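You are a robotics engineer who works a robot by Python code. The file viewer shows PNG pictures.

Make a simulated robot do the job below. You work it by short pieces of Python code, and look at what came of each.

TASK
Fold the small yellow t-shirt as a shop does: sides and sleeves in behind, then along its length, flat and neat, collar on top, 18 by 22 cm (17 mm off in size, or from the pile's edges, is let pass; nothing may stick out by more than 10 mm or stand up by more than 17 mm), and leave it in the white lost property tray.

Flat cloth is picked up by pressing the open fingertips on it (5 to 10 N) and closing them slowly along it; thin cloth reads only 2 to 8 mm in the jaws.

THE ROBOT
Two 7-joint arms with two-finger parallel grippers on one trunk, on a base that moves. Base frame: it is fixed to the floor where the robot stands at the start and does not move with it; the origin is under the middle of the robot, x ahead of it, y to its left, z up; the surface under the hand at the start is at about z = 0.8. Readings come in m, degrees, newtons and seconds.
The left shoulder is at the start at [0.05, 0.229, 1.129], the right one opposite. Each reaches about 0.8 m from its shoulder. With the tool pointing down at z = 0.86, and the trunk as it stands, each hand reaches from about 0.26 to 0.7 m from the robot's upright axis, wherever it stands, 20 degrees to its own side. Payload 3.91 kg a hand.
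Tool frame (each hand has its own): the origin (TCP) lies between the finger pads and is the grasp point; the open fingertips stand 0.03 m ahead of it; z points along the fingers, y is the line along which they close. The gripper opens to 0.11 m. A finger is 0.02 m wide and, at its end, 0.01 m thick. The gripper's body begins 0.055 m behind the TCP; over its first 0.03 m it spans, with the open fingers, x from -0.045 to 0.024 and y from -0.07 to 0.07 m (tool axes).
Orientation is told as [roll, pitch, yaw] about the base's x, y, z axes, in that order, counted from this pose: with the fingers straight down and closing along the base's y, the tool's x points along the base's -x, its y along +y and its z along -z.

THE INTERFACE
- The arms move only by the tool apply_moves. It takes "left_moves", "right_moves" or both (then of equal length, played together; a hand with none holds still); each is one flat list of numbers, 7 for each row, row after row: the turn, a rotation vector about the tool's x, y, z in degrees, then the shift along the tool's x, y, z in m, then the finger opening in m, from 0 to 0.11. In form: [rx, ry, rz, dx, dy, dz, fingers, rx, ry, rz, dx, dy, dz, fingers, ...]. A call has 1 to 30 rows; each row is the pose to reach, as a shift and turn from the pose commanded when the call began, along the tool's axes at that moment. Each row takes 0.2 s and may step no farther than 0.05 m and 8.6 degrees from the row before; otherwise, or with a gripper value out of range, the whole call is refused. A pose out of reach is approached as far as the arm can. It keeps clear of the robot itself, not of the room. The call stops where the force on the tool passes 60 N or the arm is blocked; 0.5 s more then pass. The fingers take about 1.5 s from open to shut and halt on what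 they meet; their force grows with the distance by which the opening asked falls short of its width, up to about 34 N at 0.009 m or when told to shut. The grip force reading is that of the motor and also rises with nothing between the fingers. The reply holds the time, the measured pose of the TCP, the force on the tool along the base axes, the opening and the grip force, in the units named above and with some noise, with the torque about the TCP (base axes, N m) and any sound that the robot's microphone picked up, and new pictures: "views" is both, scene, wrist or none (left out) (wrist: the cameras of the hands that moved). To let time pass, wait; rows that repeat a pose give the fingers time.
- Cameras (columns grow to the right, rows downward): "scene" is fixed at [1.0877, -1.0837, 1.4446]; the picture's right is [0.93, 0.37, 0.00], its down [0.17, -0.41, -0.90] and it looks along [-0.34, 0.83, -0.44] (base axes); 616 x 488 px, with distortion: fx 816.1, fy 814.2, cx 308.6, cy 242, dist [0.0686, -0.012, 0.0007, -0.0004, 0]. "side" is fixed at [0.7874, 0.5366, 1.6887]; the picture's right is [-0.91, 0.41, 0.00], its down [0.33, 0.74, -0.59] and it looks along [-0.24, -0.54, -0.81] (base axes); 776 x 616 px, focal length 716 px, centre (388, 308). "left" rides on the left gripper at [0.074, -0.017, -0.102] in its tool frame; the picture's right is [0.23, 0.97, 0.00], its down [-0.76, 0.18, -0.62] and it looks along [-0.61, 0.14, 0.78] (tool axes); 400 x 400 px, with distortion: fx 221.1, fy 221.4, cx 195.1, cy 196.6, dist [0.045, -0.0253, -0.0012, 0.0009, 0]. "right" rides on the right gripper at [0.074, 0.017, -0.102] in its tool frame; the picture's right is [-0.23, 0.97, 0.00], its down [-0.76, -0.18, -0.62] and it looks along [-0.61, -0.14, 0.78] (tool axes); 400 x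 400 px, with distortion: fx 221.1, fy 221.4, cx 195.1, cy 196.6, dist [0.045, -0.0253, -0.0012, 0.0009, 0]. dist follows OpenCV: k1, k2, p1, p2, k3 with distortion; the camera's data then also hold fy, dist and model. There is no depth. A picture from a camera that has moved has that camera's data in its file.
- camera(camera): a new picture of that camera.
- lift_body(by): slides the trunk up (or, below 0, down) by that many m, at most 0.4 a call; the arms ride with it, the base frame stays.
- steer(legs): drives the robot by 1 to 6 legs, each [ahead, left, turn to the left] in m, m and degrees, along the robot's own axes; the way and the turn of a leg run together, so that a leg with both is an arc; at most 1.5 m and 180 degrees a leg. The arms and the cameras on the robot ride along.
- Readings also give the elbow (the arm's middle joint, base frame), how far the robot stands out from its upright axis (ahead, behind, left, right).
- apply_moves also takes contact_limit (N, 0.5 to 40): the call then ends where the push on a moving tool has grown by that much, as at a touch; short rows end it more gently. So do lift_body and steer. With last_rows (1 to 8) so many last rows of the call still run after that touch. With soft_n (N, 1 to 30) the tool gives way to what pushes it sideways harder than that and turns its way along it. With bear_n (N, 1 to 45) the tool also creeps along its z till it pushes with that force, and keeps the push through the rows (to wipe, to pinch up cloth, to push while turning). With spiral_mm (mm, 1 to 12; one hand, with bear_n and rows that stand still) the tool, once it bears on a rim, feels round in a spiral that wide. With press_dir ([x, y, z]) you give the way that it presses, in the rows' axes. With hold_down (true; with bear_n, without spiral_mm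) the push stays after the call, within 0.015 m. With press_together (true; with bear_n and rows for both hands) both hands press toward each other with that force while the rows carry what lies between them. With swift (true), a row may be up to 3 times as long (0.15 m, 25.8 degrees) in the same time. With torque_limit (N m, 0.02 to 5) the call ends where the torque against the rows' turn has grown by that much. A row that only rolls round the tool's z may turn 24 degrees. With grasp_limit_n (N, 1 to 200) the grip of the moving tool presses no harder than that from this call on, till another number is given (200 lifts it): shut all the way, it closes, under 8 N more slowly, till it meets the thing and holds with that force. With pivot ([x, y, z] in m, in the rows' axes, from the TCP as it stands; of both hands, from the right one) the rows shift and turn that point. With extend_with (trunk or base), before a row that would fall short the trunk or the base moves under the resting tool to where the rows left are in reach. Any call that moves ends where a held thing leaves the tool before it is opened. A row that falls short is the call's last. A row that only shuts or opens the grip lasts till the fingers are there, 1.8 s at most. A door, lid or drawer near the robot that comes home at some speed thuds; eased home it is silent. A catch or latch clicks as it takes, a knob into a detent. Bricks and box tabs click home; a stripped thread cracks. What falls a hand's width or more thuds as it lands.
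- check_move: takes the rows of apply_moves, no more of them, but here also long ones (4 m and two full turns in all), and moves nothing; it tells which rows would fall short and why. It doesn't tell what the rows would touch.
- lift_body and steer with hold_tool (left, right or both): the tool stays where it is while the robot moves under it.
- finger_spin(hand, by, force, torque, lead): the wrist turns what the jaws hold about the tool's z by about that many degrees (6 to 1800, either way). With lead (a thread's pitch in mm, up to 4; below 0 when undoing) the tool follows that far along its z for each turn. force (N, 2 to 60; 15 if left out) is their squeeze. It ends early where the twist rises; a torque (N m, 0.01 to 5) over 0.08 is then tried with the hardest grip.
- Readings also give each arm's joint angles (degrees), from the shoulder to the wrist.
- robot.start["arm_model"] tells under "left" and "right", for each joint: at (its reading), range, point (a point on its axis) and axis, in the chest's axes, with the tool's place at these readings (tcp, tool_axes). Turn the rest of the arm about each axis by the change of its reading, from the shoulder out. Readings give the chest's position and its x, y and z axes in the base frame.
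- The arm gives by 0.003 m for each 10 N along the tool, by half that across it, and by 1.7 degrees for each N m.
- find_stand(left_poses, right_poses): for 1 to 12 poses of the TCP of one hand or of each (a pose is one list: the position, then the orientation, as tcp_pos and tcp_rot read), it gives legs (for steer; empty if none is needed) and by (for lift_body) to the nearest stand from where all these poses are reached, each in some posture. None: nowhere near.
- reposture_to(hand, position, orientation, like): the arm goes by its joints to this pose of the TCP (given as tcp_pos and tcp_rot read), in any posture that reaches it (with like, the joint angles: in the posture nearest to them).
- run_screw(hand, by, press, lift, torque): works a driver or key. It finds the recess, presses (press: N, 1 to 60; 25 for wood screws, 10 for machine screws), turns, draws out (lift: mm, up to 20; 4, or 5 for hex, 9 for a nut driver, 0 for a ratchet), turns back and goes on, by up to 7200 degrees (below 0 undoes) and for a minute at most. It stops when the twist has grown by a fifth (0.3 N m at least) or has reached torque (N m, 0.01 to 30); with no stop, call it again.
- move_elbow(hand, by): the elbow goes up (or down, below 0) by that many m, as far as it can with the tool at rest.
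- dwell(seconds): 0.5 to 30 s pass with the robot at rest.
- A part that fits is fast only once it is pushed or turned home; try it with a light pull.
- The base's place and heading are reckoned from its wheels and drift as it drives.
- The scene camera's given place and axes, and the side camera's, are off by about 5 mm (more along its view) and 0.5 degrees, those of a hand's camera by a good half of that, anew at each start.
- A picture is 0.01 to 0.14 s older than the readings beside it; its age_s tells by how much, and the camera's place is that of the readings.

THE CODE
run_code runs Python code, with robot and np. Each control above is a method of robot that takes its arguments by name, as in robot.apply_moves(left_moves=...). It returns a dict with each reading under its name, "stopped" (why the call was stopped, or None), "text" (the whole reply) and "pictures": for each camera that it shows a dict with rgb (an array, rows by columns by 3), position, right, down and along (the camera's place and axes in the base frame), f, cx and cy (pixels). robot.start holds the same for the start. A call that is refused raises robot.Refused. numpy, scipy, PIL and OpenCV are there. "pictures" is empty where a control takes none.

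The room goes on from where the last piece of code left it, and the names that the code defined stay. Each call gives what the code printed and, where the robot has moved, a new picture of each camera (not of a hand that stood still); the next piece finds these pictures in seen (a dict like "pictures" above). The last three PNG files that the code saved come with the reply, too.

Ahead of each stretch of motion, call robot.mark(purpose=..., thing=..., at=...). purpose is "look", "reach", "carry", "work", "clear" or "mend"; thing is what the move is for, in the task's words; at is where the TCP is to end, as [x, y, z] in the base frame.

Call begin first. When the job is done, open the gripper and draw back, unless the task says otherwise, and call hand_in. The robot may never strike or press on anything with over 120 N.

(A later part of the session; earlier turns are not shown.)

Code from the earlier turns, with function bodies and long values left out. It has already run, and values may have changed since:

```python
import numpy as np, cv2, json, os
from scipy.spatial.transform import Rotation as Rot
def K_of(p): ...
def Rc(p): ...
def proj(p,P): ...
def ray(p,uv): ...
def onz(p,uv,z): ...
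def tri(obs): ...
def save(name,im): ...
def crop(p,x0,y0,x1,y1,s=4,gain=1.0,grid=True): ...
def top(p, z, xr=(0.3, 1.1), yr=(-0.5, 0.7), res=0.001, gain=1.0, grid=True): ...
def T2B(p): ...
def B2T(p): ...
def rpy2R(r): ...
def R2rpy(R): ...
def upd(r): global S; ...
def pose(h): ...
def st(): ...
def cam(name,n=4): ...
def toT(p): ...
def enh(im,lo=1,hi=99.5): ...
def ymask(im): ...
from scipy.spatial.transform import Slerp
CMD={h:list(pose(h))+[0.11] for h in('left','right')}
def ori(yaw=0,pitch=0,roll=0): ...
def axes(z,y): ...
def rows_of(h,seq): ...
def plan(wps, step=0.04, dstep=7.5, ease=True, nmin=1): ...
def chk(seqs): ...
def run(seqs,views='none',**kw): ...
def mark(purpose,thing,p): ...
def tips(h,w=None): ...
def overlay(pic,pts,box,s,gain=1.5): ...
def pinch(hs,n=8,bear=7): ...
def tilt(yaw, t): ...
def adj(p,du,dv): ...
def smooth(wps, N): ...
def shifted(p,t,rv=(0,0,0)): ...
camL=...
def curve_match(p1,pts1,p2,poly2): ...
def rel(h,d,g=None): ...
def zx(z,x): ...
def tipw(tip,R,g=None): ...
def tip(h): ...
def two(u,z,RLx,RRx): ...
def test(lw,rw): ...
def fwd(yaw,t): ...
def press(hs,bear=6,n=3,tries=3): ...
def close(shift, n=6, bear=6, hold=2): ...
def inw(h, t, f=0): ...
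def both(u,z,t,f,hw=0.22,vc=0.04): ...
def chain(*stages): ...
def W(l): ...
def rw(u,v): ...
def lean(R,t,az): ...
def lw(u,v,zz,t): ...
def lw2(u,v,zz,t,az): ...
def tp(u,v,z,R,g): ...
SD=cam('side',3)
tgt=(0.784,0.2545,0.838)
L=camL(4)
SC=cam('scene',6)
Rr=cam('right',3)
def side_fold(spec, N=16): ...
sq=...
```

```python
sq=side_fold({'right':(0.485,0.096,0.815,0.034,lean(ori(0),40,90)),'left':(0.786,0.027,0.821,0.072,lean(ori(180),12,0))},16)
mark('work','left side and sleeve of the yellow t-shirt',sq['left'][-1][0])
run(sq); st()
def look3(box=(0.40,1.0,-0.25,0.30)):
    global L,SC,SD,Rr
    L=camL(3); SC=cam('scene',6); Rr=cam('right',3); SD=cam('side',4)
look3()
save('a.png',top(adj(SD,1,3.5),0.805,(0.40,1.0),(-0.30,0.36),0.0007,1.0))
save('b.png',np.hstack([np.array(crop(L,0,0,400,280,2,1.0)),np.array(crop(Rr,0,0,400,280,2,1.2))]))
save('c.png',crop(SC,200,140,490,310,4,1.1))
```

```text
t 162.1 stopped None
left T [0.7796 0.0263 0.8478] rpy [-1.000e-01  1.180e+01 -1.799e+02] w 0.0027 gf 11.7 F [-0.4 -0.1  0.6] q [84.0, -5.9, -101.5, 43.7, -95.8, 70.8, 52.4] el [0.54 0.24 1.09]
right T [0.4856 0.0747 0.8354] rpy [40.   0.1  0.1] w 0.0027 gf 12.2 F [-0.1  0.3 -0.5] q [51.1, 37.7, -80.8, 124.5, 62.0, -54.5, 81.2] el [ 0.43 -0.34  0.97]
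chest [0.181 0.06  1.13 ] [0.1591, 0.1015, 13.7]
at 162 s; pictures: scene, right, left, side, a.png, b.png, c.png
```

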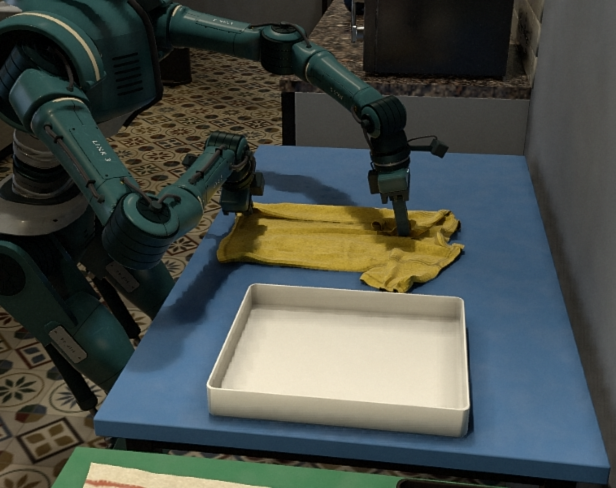

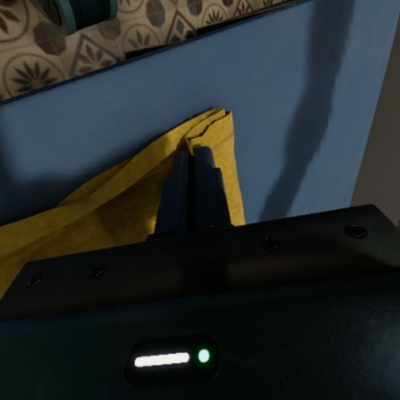

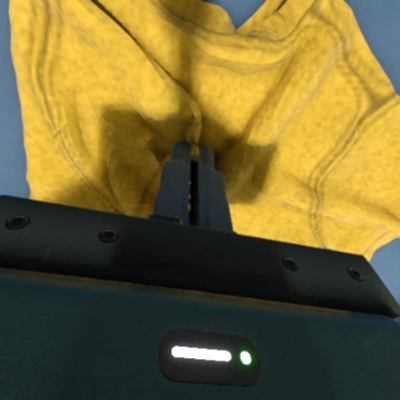

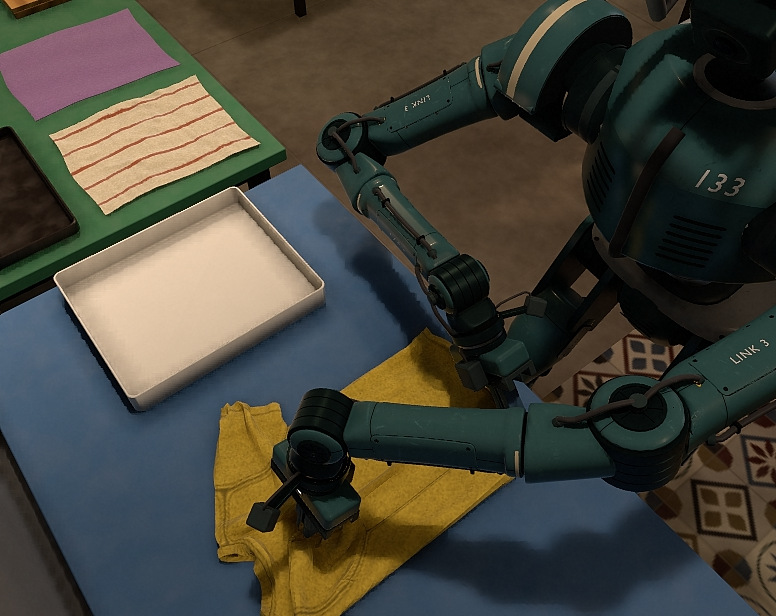

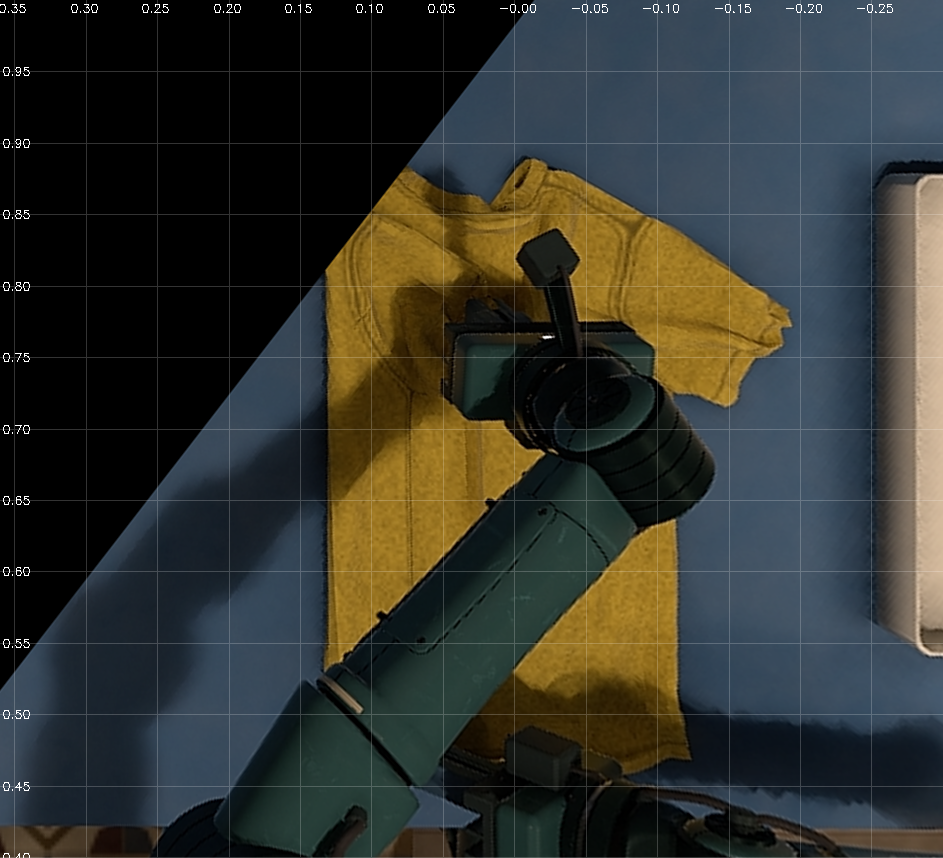

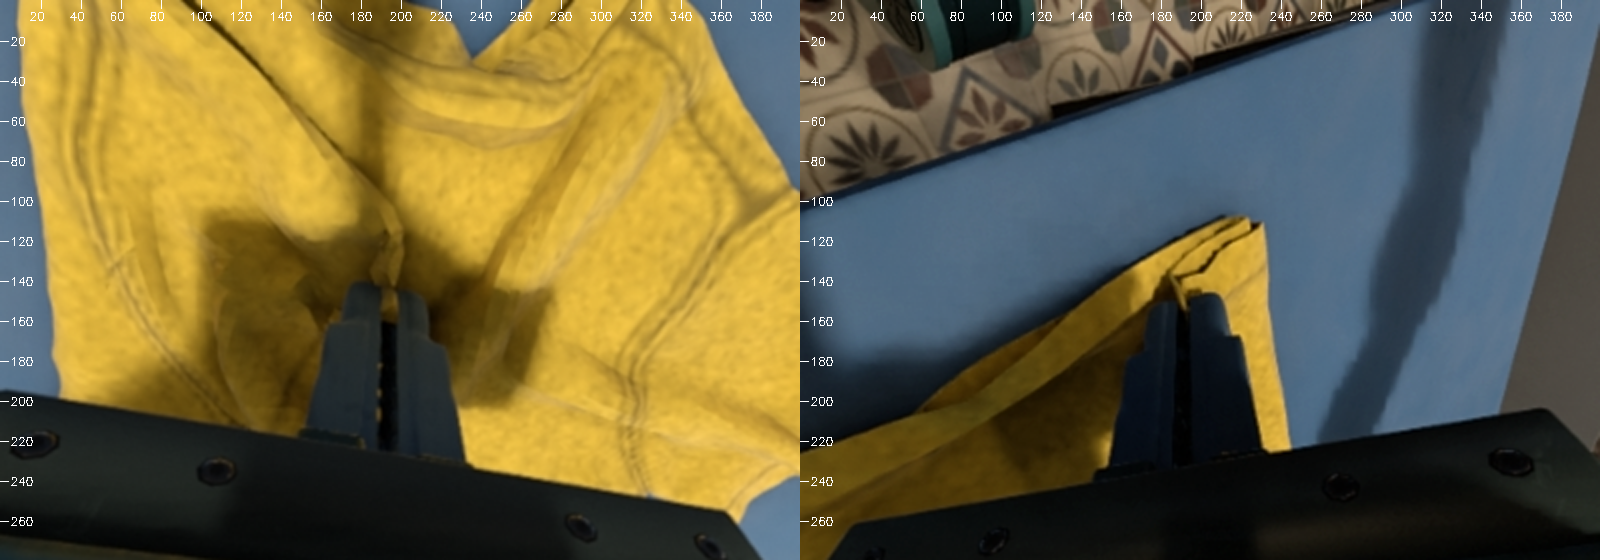

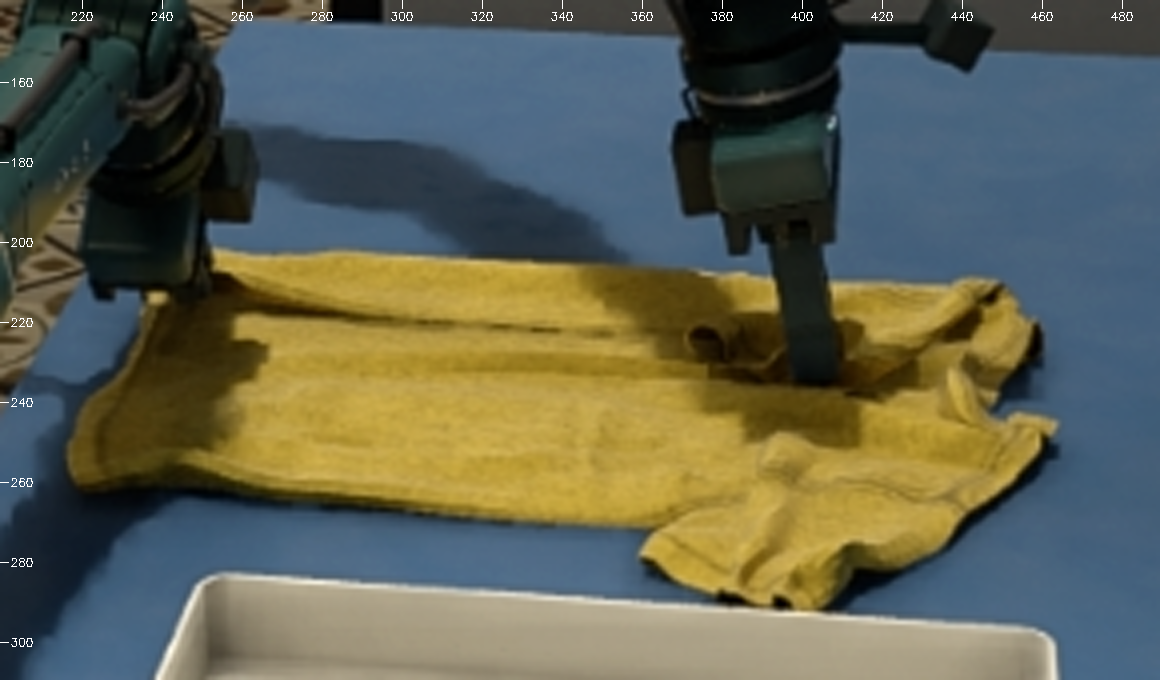

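```python
a=np.array(top(L,0.810,(0.68,0.92),(-0.14,0.18),0.0005,1.0)); b=np.array(top(Rr,0.806,(0.40,0.60),(-0.10,0.22),0.0005,1.3))
save('a.png',np.vstack([a,b]))
save('b.png',crop(Rr,100,80,300,240,5,1.4))
print(tips('right').round(4)); print(tips('left').round(4))
```

```text
[[0.4956 0.093  0.8115]
 [0.4756 0.0929 0.8116]
 [0.4956 0.0853 0.8051]
 [0.4756 0.0853 0.8051]
 [0.4956 0.0951 0.8133]
 [0.4756 0.095  0.8133]
 [0.4956 0.1027 0.8197]
 [0.4756 0.1027 0.8197]]
[[0.7759 0.0277 0.8164]
 [0.7955 0.0277 0.8205]
 [0.7759 0.0377 0.8164]
 [0.7955 0.0377 0.8205]
 [0.7759 0.025  0.8164]
 [0.7955 0.025  0.8205]
 [0.7759 0.015  0.8164]
 [0.7955 0.015  0.8205]]
at 162 s; pictures: a.png, b.png
```

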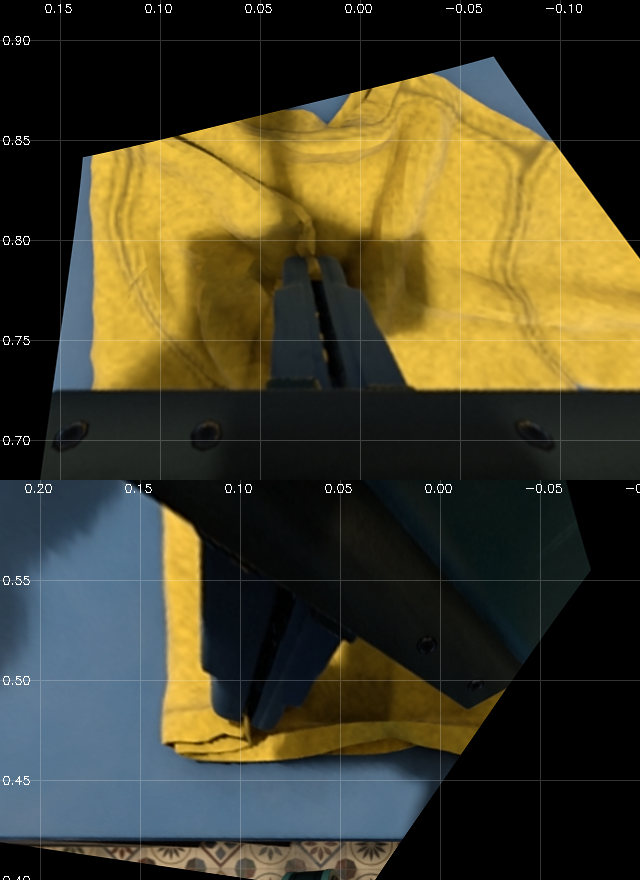

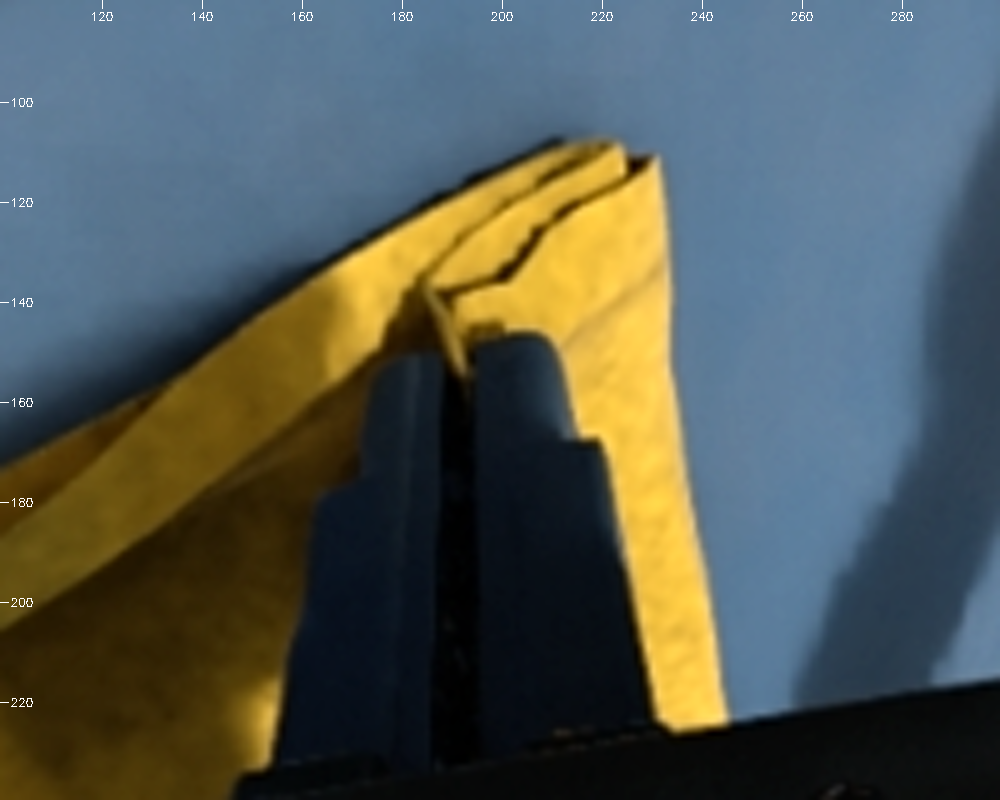

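```python
pR,RR,_=CMD['right']; pL,RL,_=CMD['left']
d=np.array([0,-0.006,0]); dL=np.array([0,-0.009,-0.002])
yR=RR[:,1]
rows={'right':[(pR+d*0.5,RR,0.0),(pR+d,RR,0.0),(pR+d,RR,0.0)],'left':[(pL+dL*0.5,RL,0.0),(pL+dL,RL,0.0),(pL+dL,RL,0.0)]}
rel_rows={'right':[(pR+d+yR*0.005,RR,0.012),(pR+d+yR*0.010,RR,0.022),(pR+d+yR*0.010,RR,0.022),(pR+d+yR*0.010+[0,-0.008,0.001],RR,0.022),(pR+d+yR*0.010+[0,-0.022,0.005],RR,0.022)],
          'left':[(pL+dL+[0,-0.006,0],RL,0.014),(pL+dL+[0,-0.013,0],RL,0.028),(pL+dL+[0,-0.019,0.001],RL,0.04),(pL+dL+[0,-0.027,0.002],RL,0.04),(pL+dL+[0,-0.035,0.008],RL,0.04)]}
hovR=(0.772,-0.168,0.89); hovL=(0.49,-0.105,0.89)
def away():
    pr=CMD['right'][0]; pl=CMD['left'][0]
    return plan({'right':[(pr+[0,-0.03,0.03],lean(ori(0),32,90),0.025),((0.52,-0.13,0.91),lean(ori(0),15,90),0.04),((0.66,-0.18,0.91),ori(0),0.042),((0.75,-0.172,0.90),ori(0),0.042),(hovR,ori(0),0.042)],
                 'left':[(pl+[-0.005,0,0.035],RL,0.04),((0.69,0.04,0.905),lean(ori(180),5,0),0.04),((0.56,0.04,0.91),ori(180),0.04),((0.50,-0.05,0.90),ori(180),0.04),(hovL,ori(180),0.04)]},step=0.035,dstep=6)
sq=chain(lambda:rows,lambda:rel_rows,away)
print(len(sq['left']),chk(sq)[:700])
```

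```text
24 every row is in reach
at 162 s; pictures: scene, side
```

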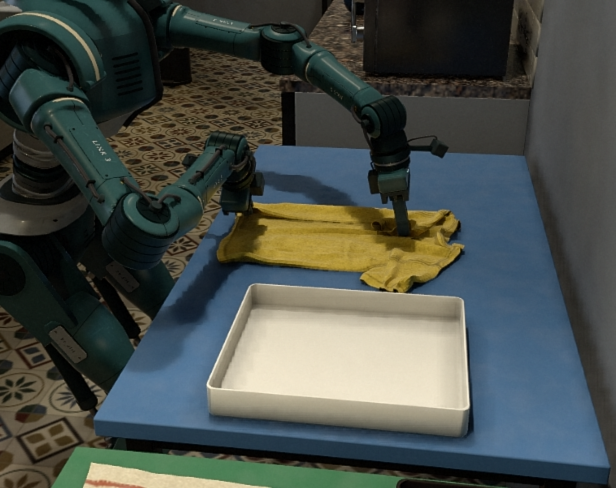

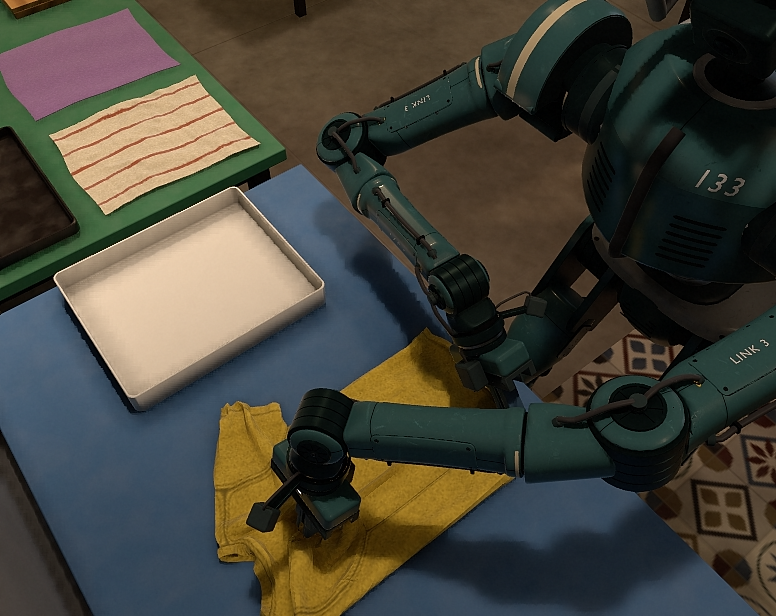

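```python
mark('work','left side and sleeve of the yellow t-shirt',rows['left'][-1][0])
run({h:rows[h][:2] for h in rows})
mark('clear','left side and sleeve of the yellow t-shirt',rel_rows['left'][-1][0])
run(rel_rows)
mark('reach','right sleeve and right hem corner of the yellow t-shirt',hovR)
run(away()); st()
look3()
save('a.png',top(adj(SD,1,3.5),0.805,(0.40,1.0),(-0.30,0.36),0.0007,1.0))
save('b.png',np.hstack([np.array(crop(L,0,0,400,280,2,1.0)),np.array(crop(Rr,0,0,400,280,2,1.2))]))
save('c.png',crop(SC,200,140,490,310,4,1.1))
```

```text
off right [ 0.0016 -0.0005 -0.0039] 0.4
t 168.1 stopped None
left T [ 0.4894 -0.1057  0.8879] rpy [ -0.3  -0.3 180. ] w 0.0398 gf 0.1 F [-0.4 -0.   0.1] q [89.3, -15.2, -98.8, 85.3, -89.6, 81.6, 100.4] el [0.53 0.19 1.12]
right T [ 0.7736 -0.1685  0.8861] rpy [0.1 0.4 0.1] w 0.0413 gf 0.1 F [-0.4  0.3  0. ] q [78.2, 29.1, -77.5, 60.7, 78.0, -91.0, 30.2] el [ 0.51 -0.3   1.08]
chest [0.181 0.06  1.13 ] [0.1591, 0.1016, 13.7]
at 168 s; pictures: scene, right, left, side, a.png, b.png, c.png
```

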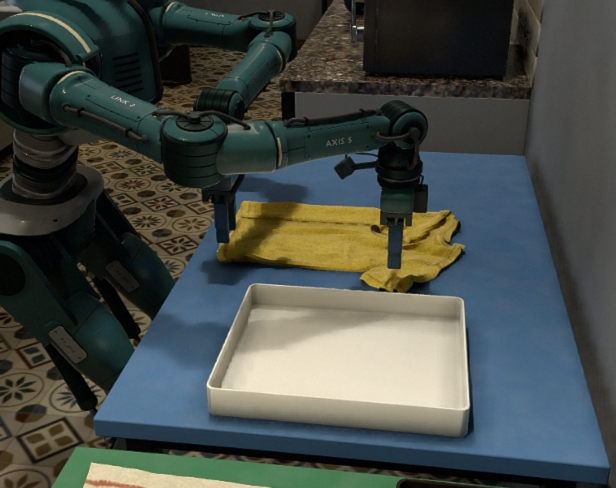

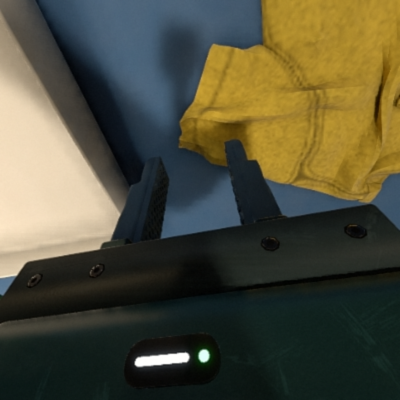

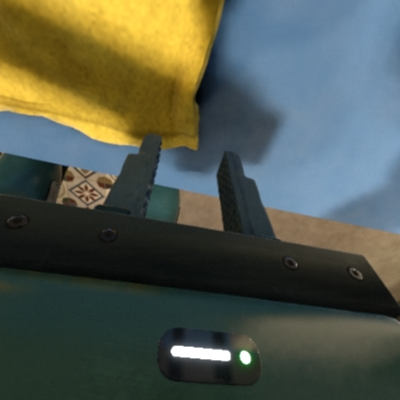

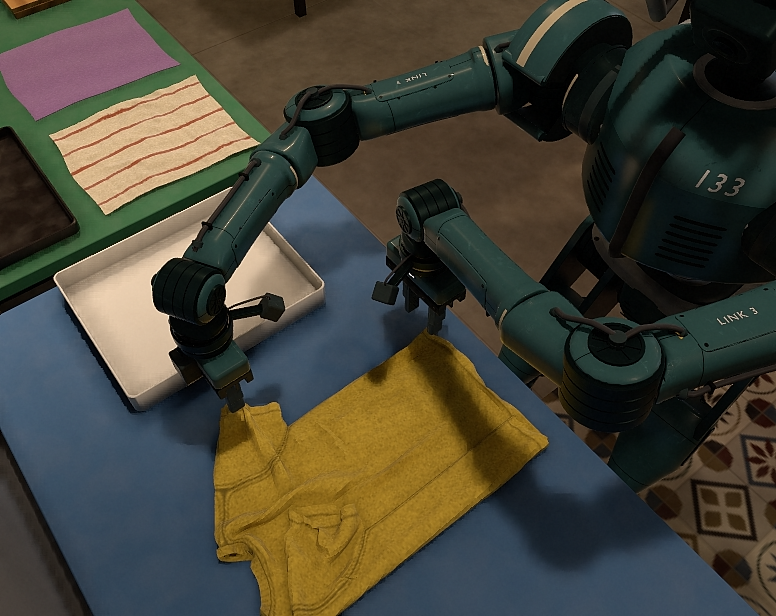

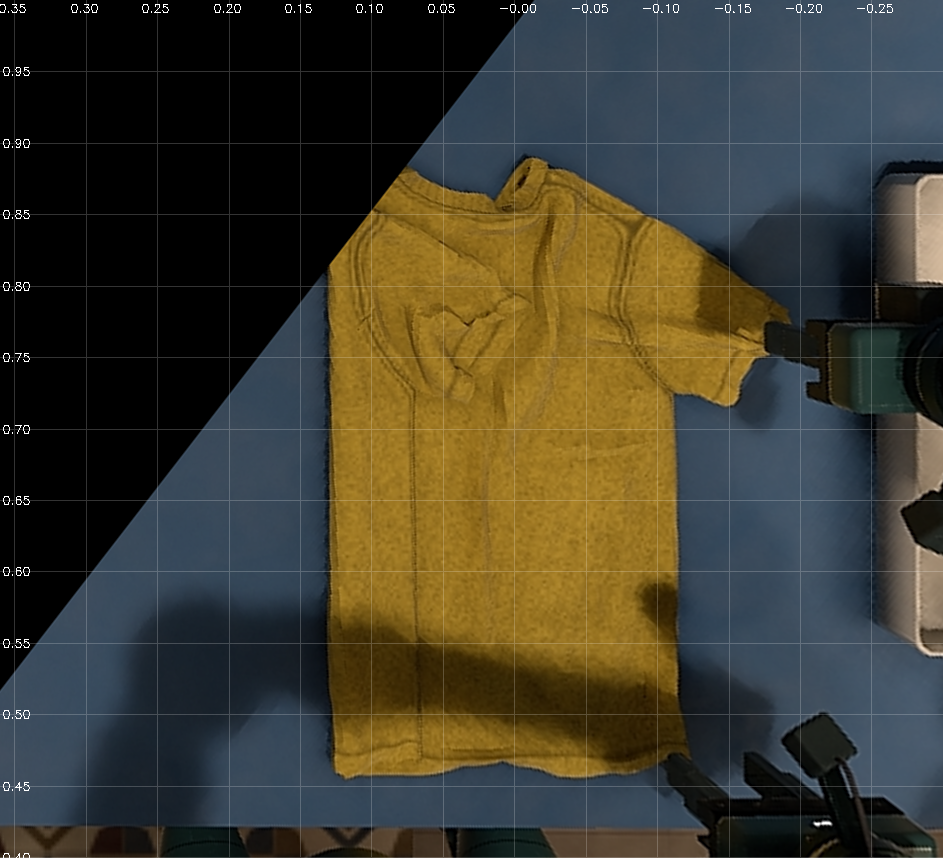

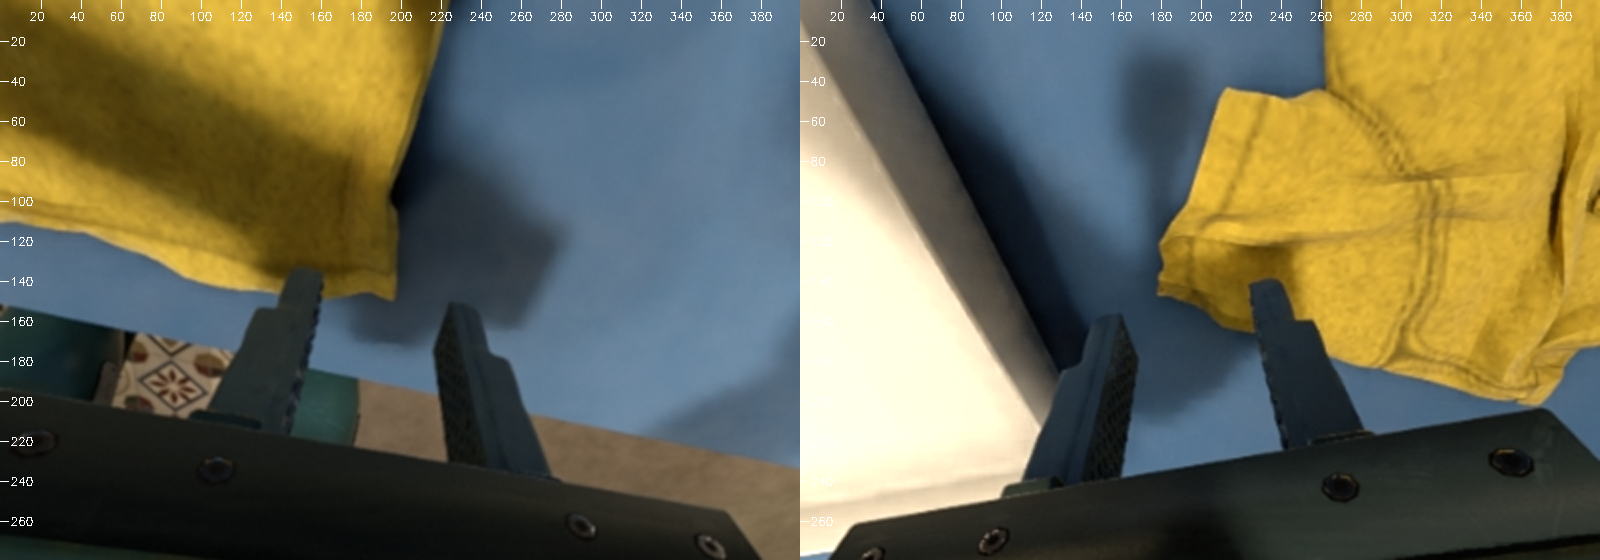

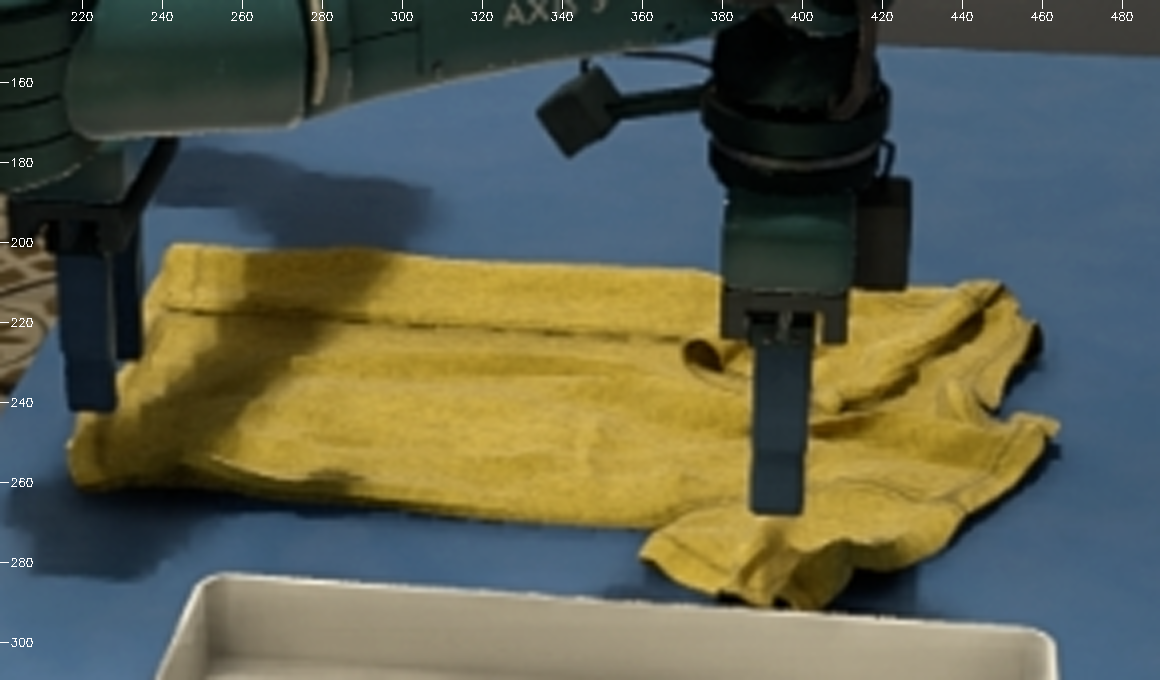

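```python
SD=cam('side',10); SC=cam('scene',10); Rr=cam('right',6)
save('a.png',top(adj(SD,1,3.5),0.808,(0.68,0.91),(-0.10,0.15),0.00025,1.5))
save('b.png',crop(SC,355,200,470,260,9,1.2))
save('c.png',crop(SD,250,470,400,616,6,1.6))
```

```text
at 168 s; pictures: a.png, b.png, c.png
```

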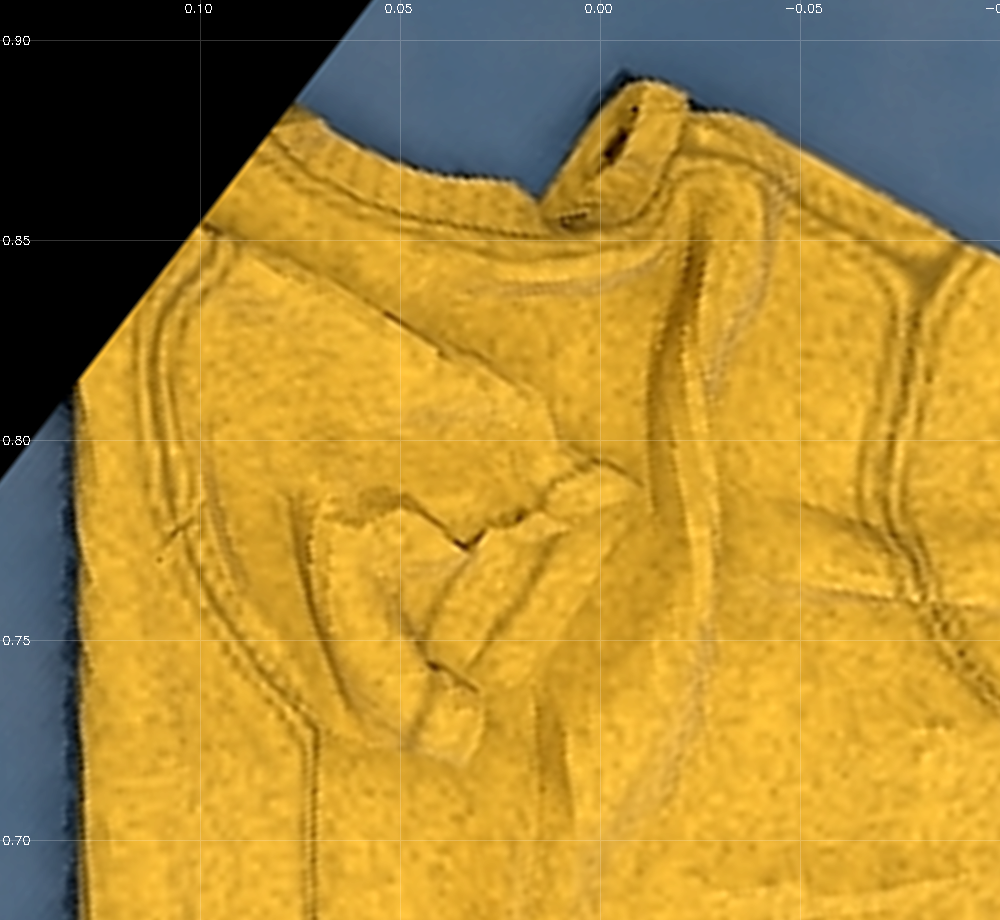

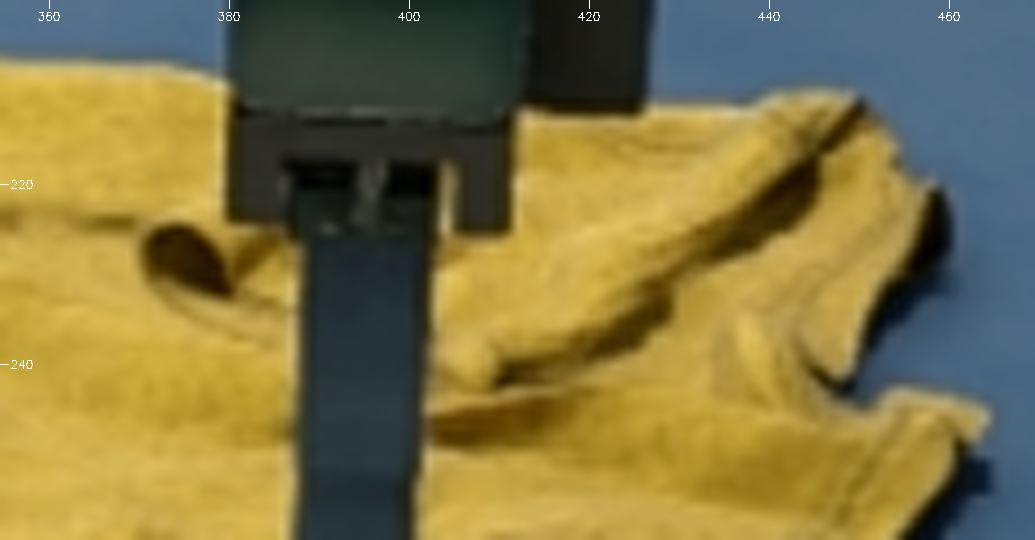

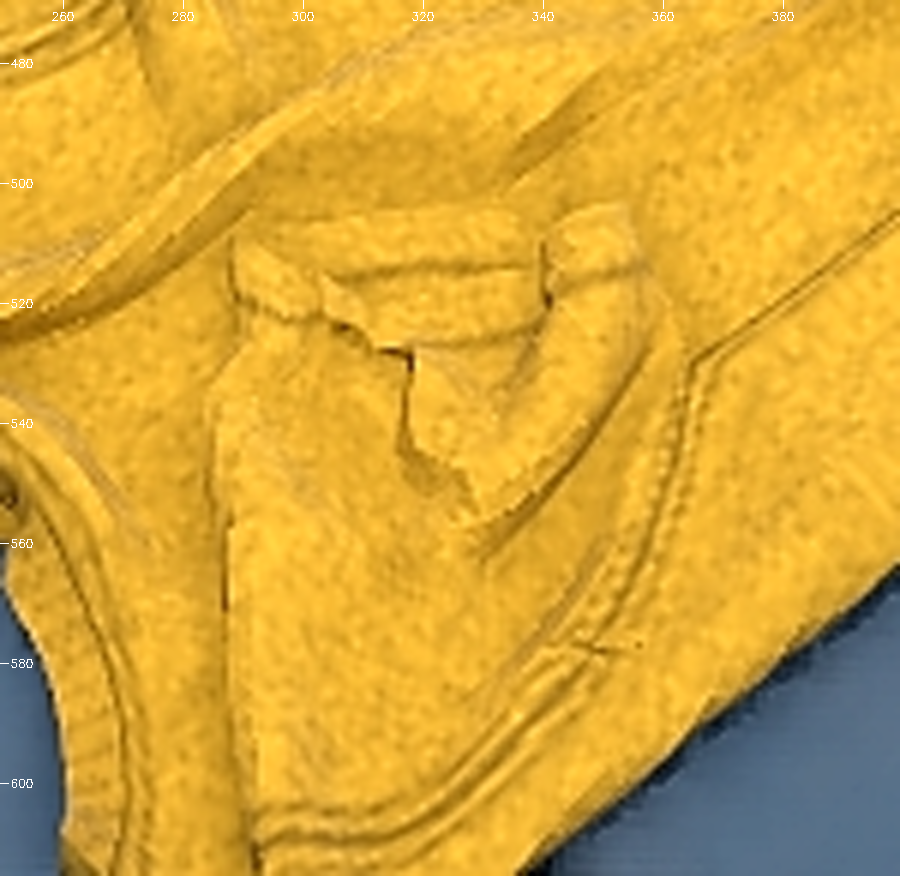

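```python
tgt=(0.782,0.055,0.872); Rt=lean(ori(0),8,10)
sq=smooth({'right':[((0.778,-0.06,0.888),lean(ori(0),4,10),0.035),(tgt,Rt,0.03)]},9)
print(chk(sq)[:300])
mark('mend','curled left cuff of the yellow t-shirt',tgt)
run(sq); st()
Rr=cam('right',10); SC=cam('scene',8)
save('a.png',crop(Rr,80,0,340,220,4,1.2))
save('b.png',top(Rr,0.808,(0.68,0.87),(-0.08,0.15),0.00025,1.2))
save('c.png',crop(SC,355,200,470,260,9,1.2))
```

```text
every row is in reach
t 171.3 stopped None
left T [ 0.4895 -0.1055  0.8879] rpy [ -0.2  -0.3 180. ] w 0.0398 gf 0.0 F [-0.1  0.1 -0.1] q [89.5, -15.1, -98.9, 85.4, -89.4, 81.4, 100.5] el [0.53 0.19 1.12]
right T [0.7822 0.0549 0.8718] rpy [ 1.3 -7.9 -0.2] w 0.0296 gf 0.2 F [-0.3  0.2  0.1] q [93.7, -1.7, -116.6, 47.9, 106.1, -66.8, 47.4] el [ 0.54 -0.14  1.14]
chest [0.181 0.06  1.129] [0.1591, 0.1015, 13.7]
at 171 s; pictures: scene, right, side, a.png, b.png, c.png
```

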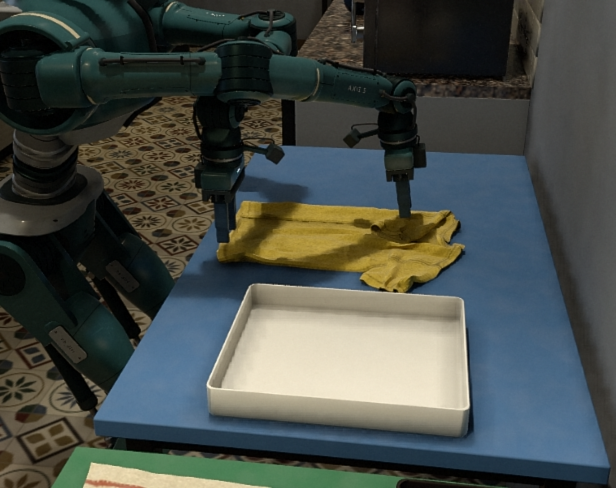

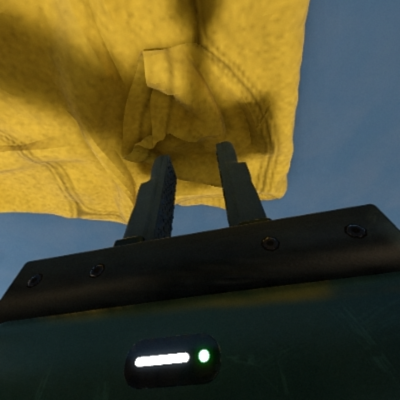

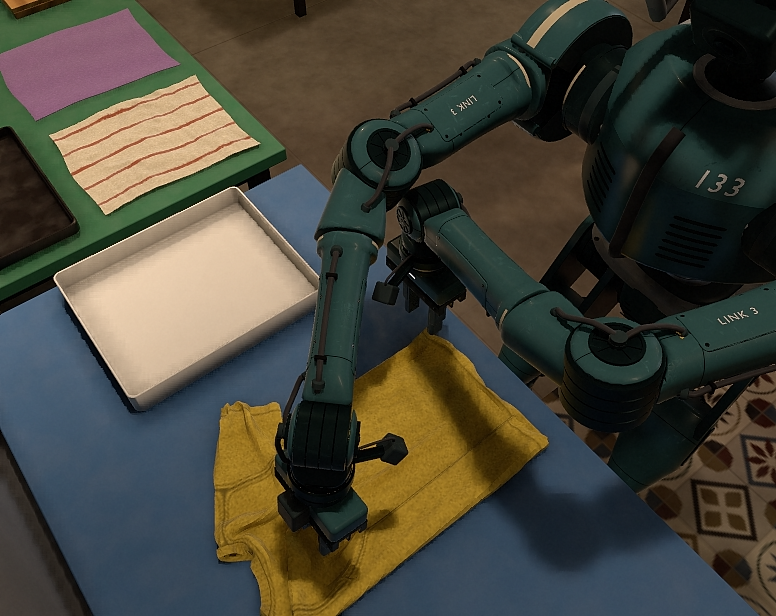

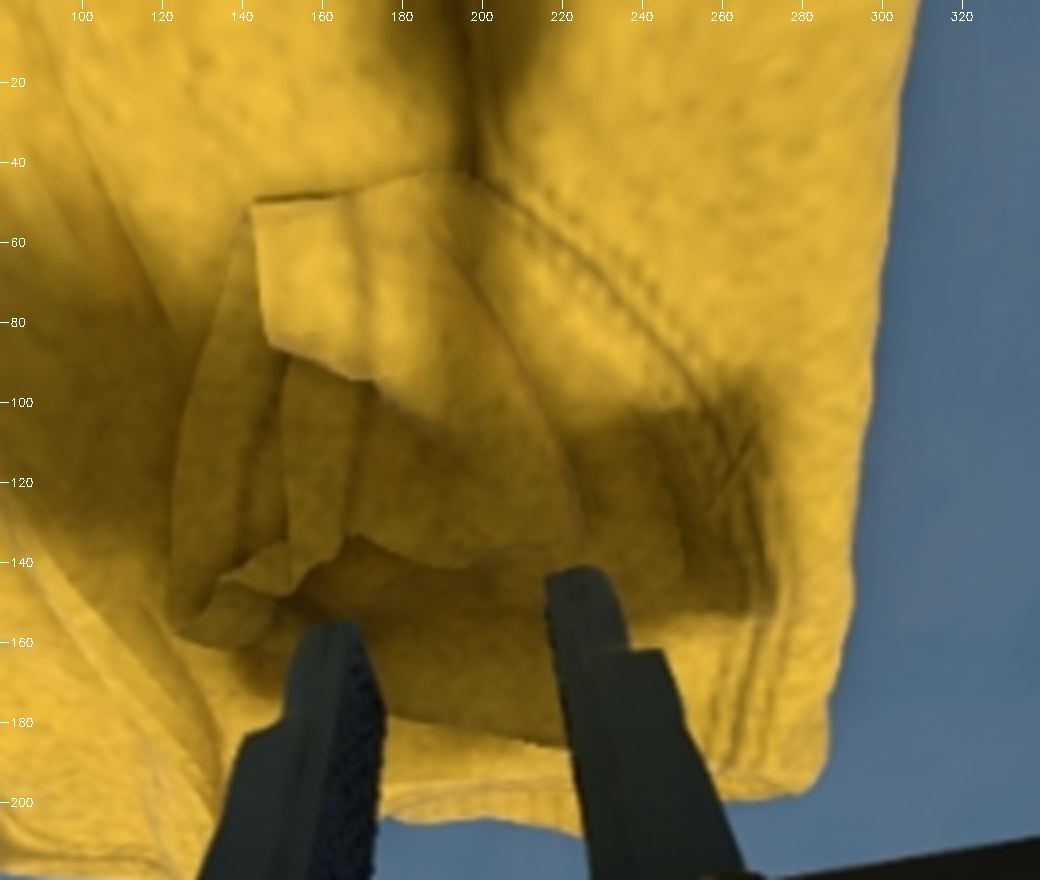

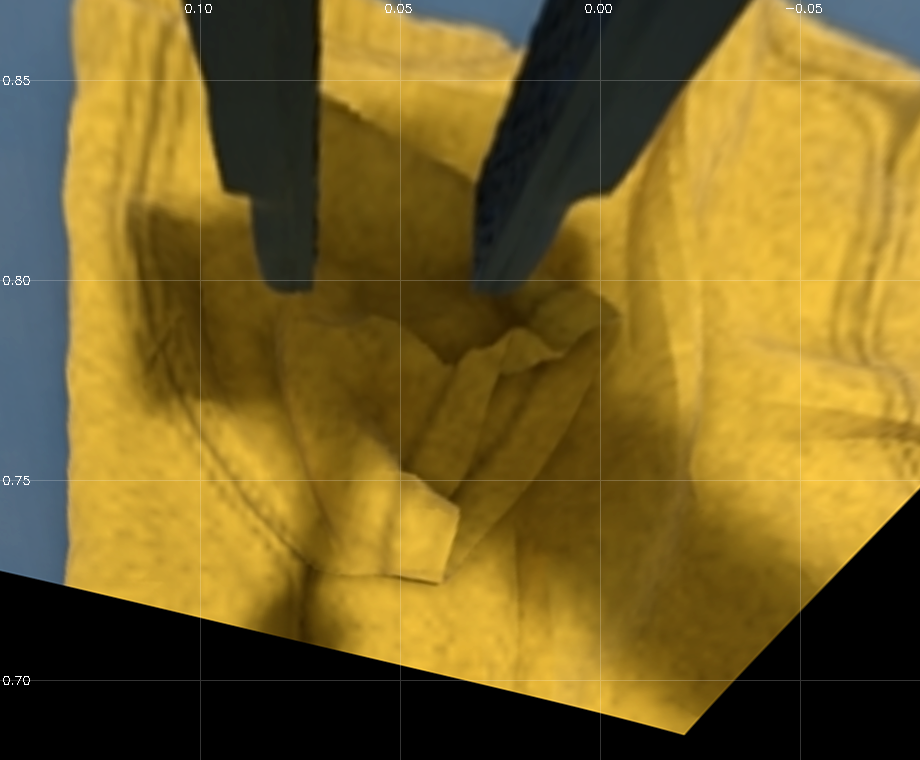

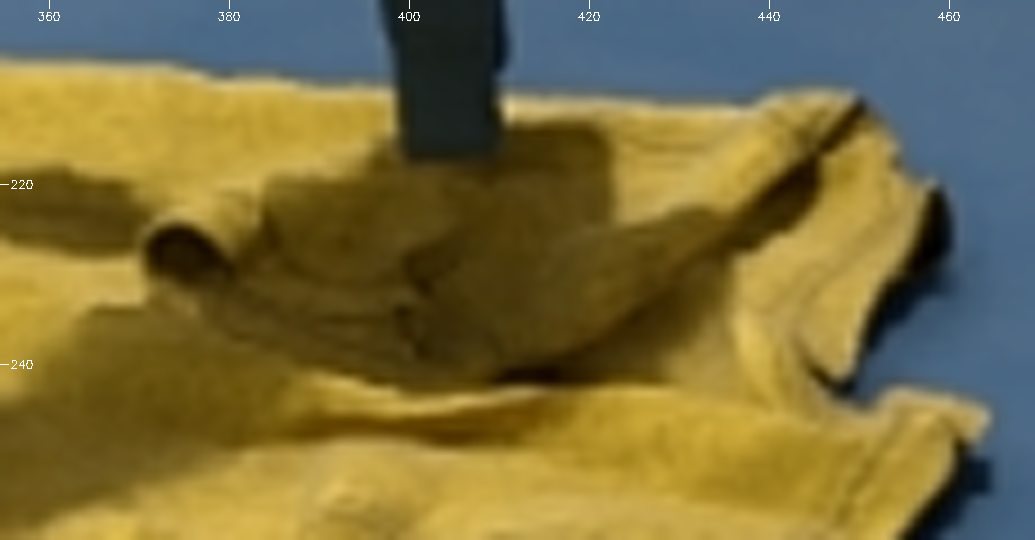

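```python
SDo=adj(SD,1,3.5)
pairs={'loop far corner':((146.5,85),(340.5,510)),'loop dive':((172,94),(340.5,519.5)),'pleat notch':((168,133),(318,529)),'rim corner':((224,137),(329,556)),'cuff top corner':((123,157),(288.5,508)),'underarm':((198,43),(364.5,529.5)),'lower hem mid':((123,125),(312,505.5))}
for k,(a,b) in pairs.items(): print(k,tri([(Rr,a),(SDo,b)]))
```

```text
loop far corner (array([0.73889008, 0.03691058, 0.82095626]), [array([-1.7,  1.2]), array([0.7, 0.7])])
loop dive (array([0.74627087, 0.04963158, 0.82593703]), [array([-3.2,  2.7]), array([1.6, 1.2])])
pleat notch (array([0.77422678, 0.03844051, 0.81695852]), [array([-1.6,  1. ]), array([0.7, 0.8])])
rim corner (array([0.78299272, 0.07683628, 0.82560027]), [array([-2.1,  1.8]), array([1.3, 0.8])])
cuff top corner (array([ 0.78847904, -0.00660679,  0.81144952]), [array([-3.8,  1.3]), array([1.1, 2.3])])
underarm (array([0.72797775, 0.07192053, 0.81219181]), [array([-0.9,  1.4]), array([0.6, 0.2])])
lower hem mid (array([0.76280701, 0.00753082, 0.81164241]), [array([-2.4,  0.9]), array([0.7, 1.3])])
at 171 s; pictures: none, as the robot has not moved
```

```python
Rm=ori(-30); yv=Rm[:,1]; print(yv.round(2))
drag=np.array([0.7625,0.043,0.0]); w0=0.053
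c=drag+yv*(w0/2+0.005); c[2]=0.836
sq=smooth({'right':[(c+[0,0,0.018],Rm,w0),(c,Rm,w0)]},9)
t=chk(sq); print(t[:300])
if 'every row' in t:
    mark('mend','curled left cuff of the yellow t-shirt',c)
    run(sq); press(['right'],4,2)
    p,R,g=CMD['right']
    rows=[(p-yv*0.011*k/4,R,w0+0.022*k/4) for k in range(1,5)]; rows.append(rows[-1])
    run({'right':rows},bear_n=4); st()
    Rr=cam('right',8); SC=cam('scene',8); SD=cam('side',6)
    save('a.png',crop(Rr,40,0,360,240,3,1.3))
    save('c.png',crop(SC,355,200,470,260,9,1.2))
```

```text
[0.5  0.87 0.  ]
right hand would fall short: row 5, 6, 7, 8, 9 (row 5: the arm would meet the other arm; short by 0.004 m and 6.0 degrees; the last pose is in reach with the trunk moved by -0.15 m; with extend_with the robot looks for a place from which the rows are in reach)
at 171 s; pictures: scene, side
```

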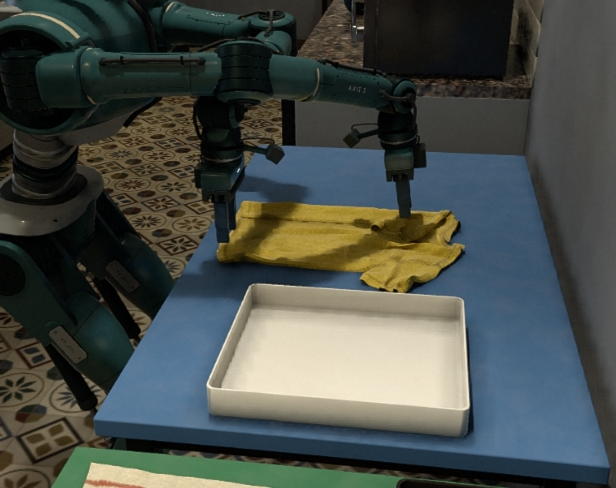

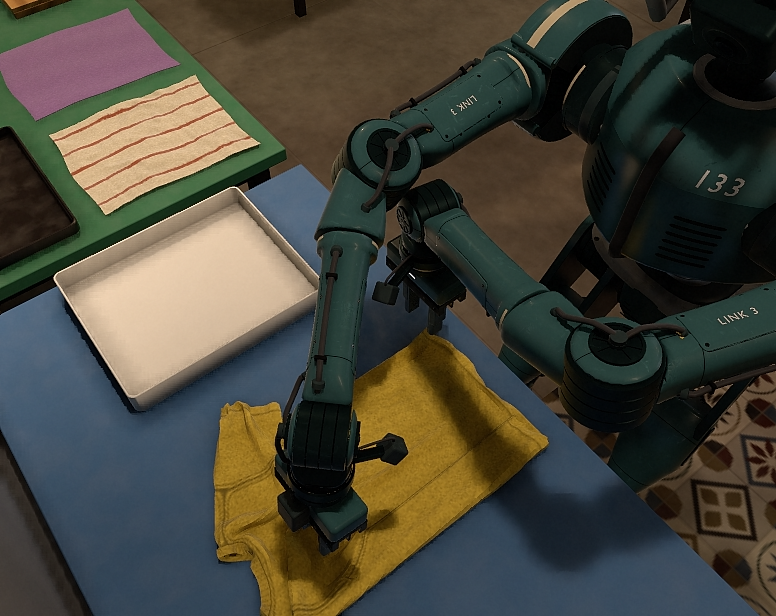

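```python
L=camL(8); SD=cam('side',6)
save('a.png',top(L,0.807,(0.43,0.58),(-0.18,0.02),0.0002,1.2))
save('b.png',crop(SC,205,225,290,280,10,1.3))
for lz in (0.838,):
    sq=smooth({'right':[(c+[0,0,0.018],Rm,w0),(c,Rm,w0)],'left':[((0.488,-0.108,0.848),ori(180),0.04),((0.488,-0.108,lz),ori(180),0.04)]},9)
    print(chk(sq)[:400])
```

```text
every row is in reach
at 171 s; pictures: scene, side, a.png, b.png
```

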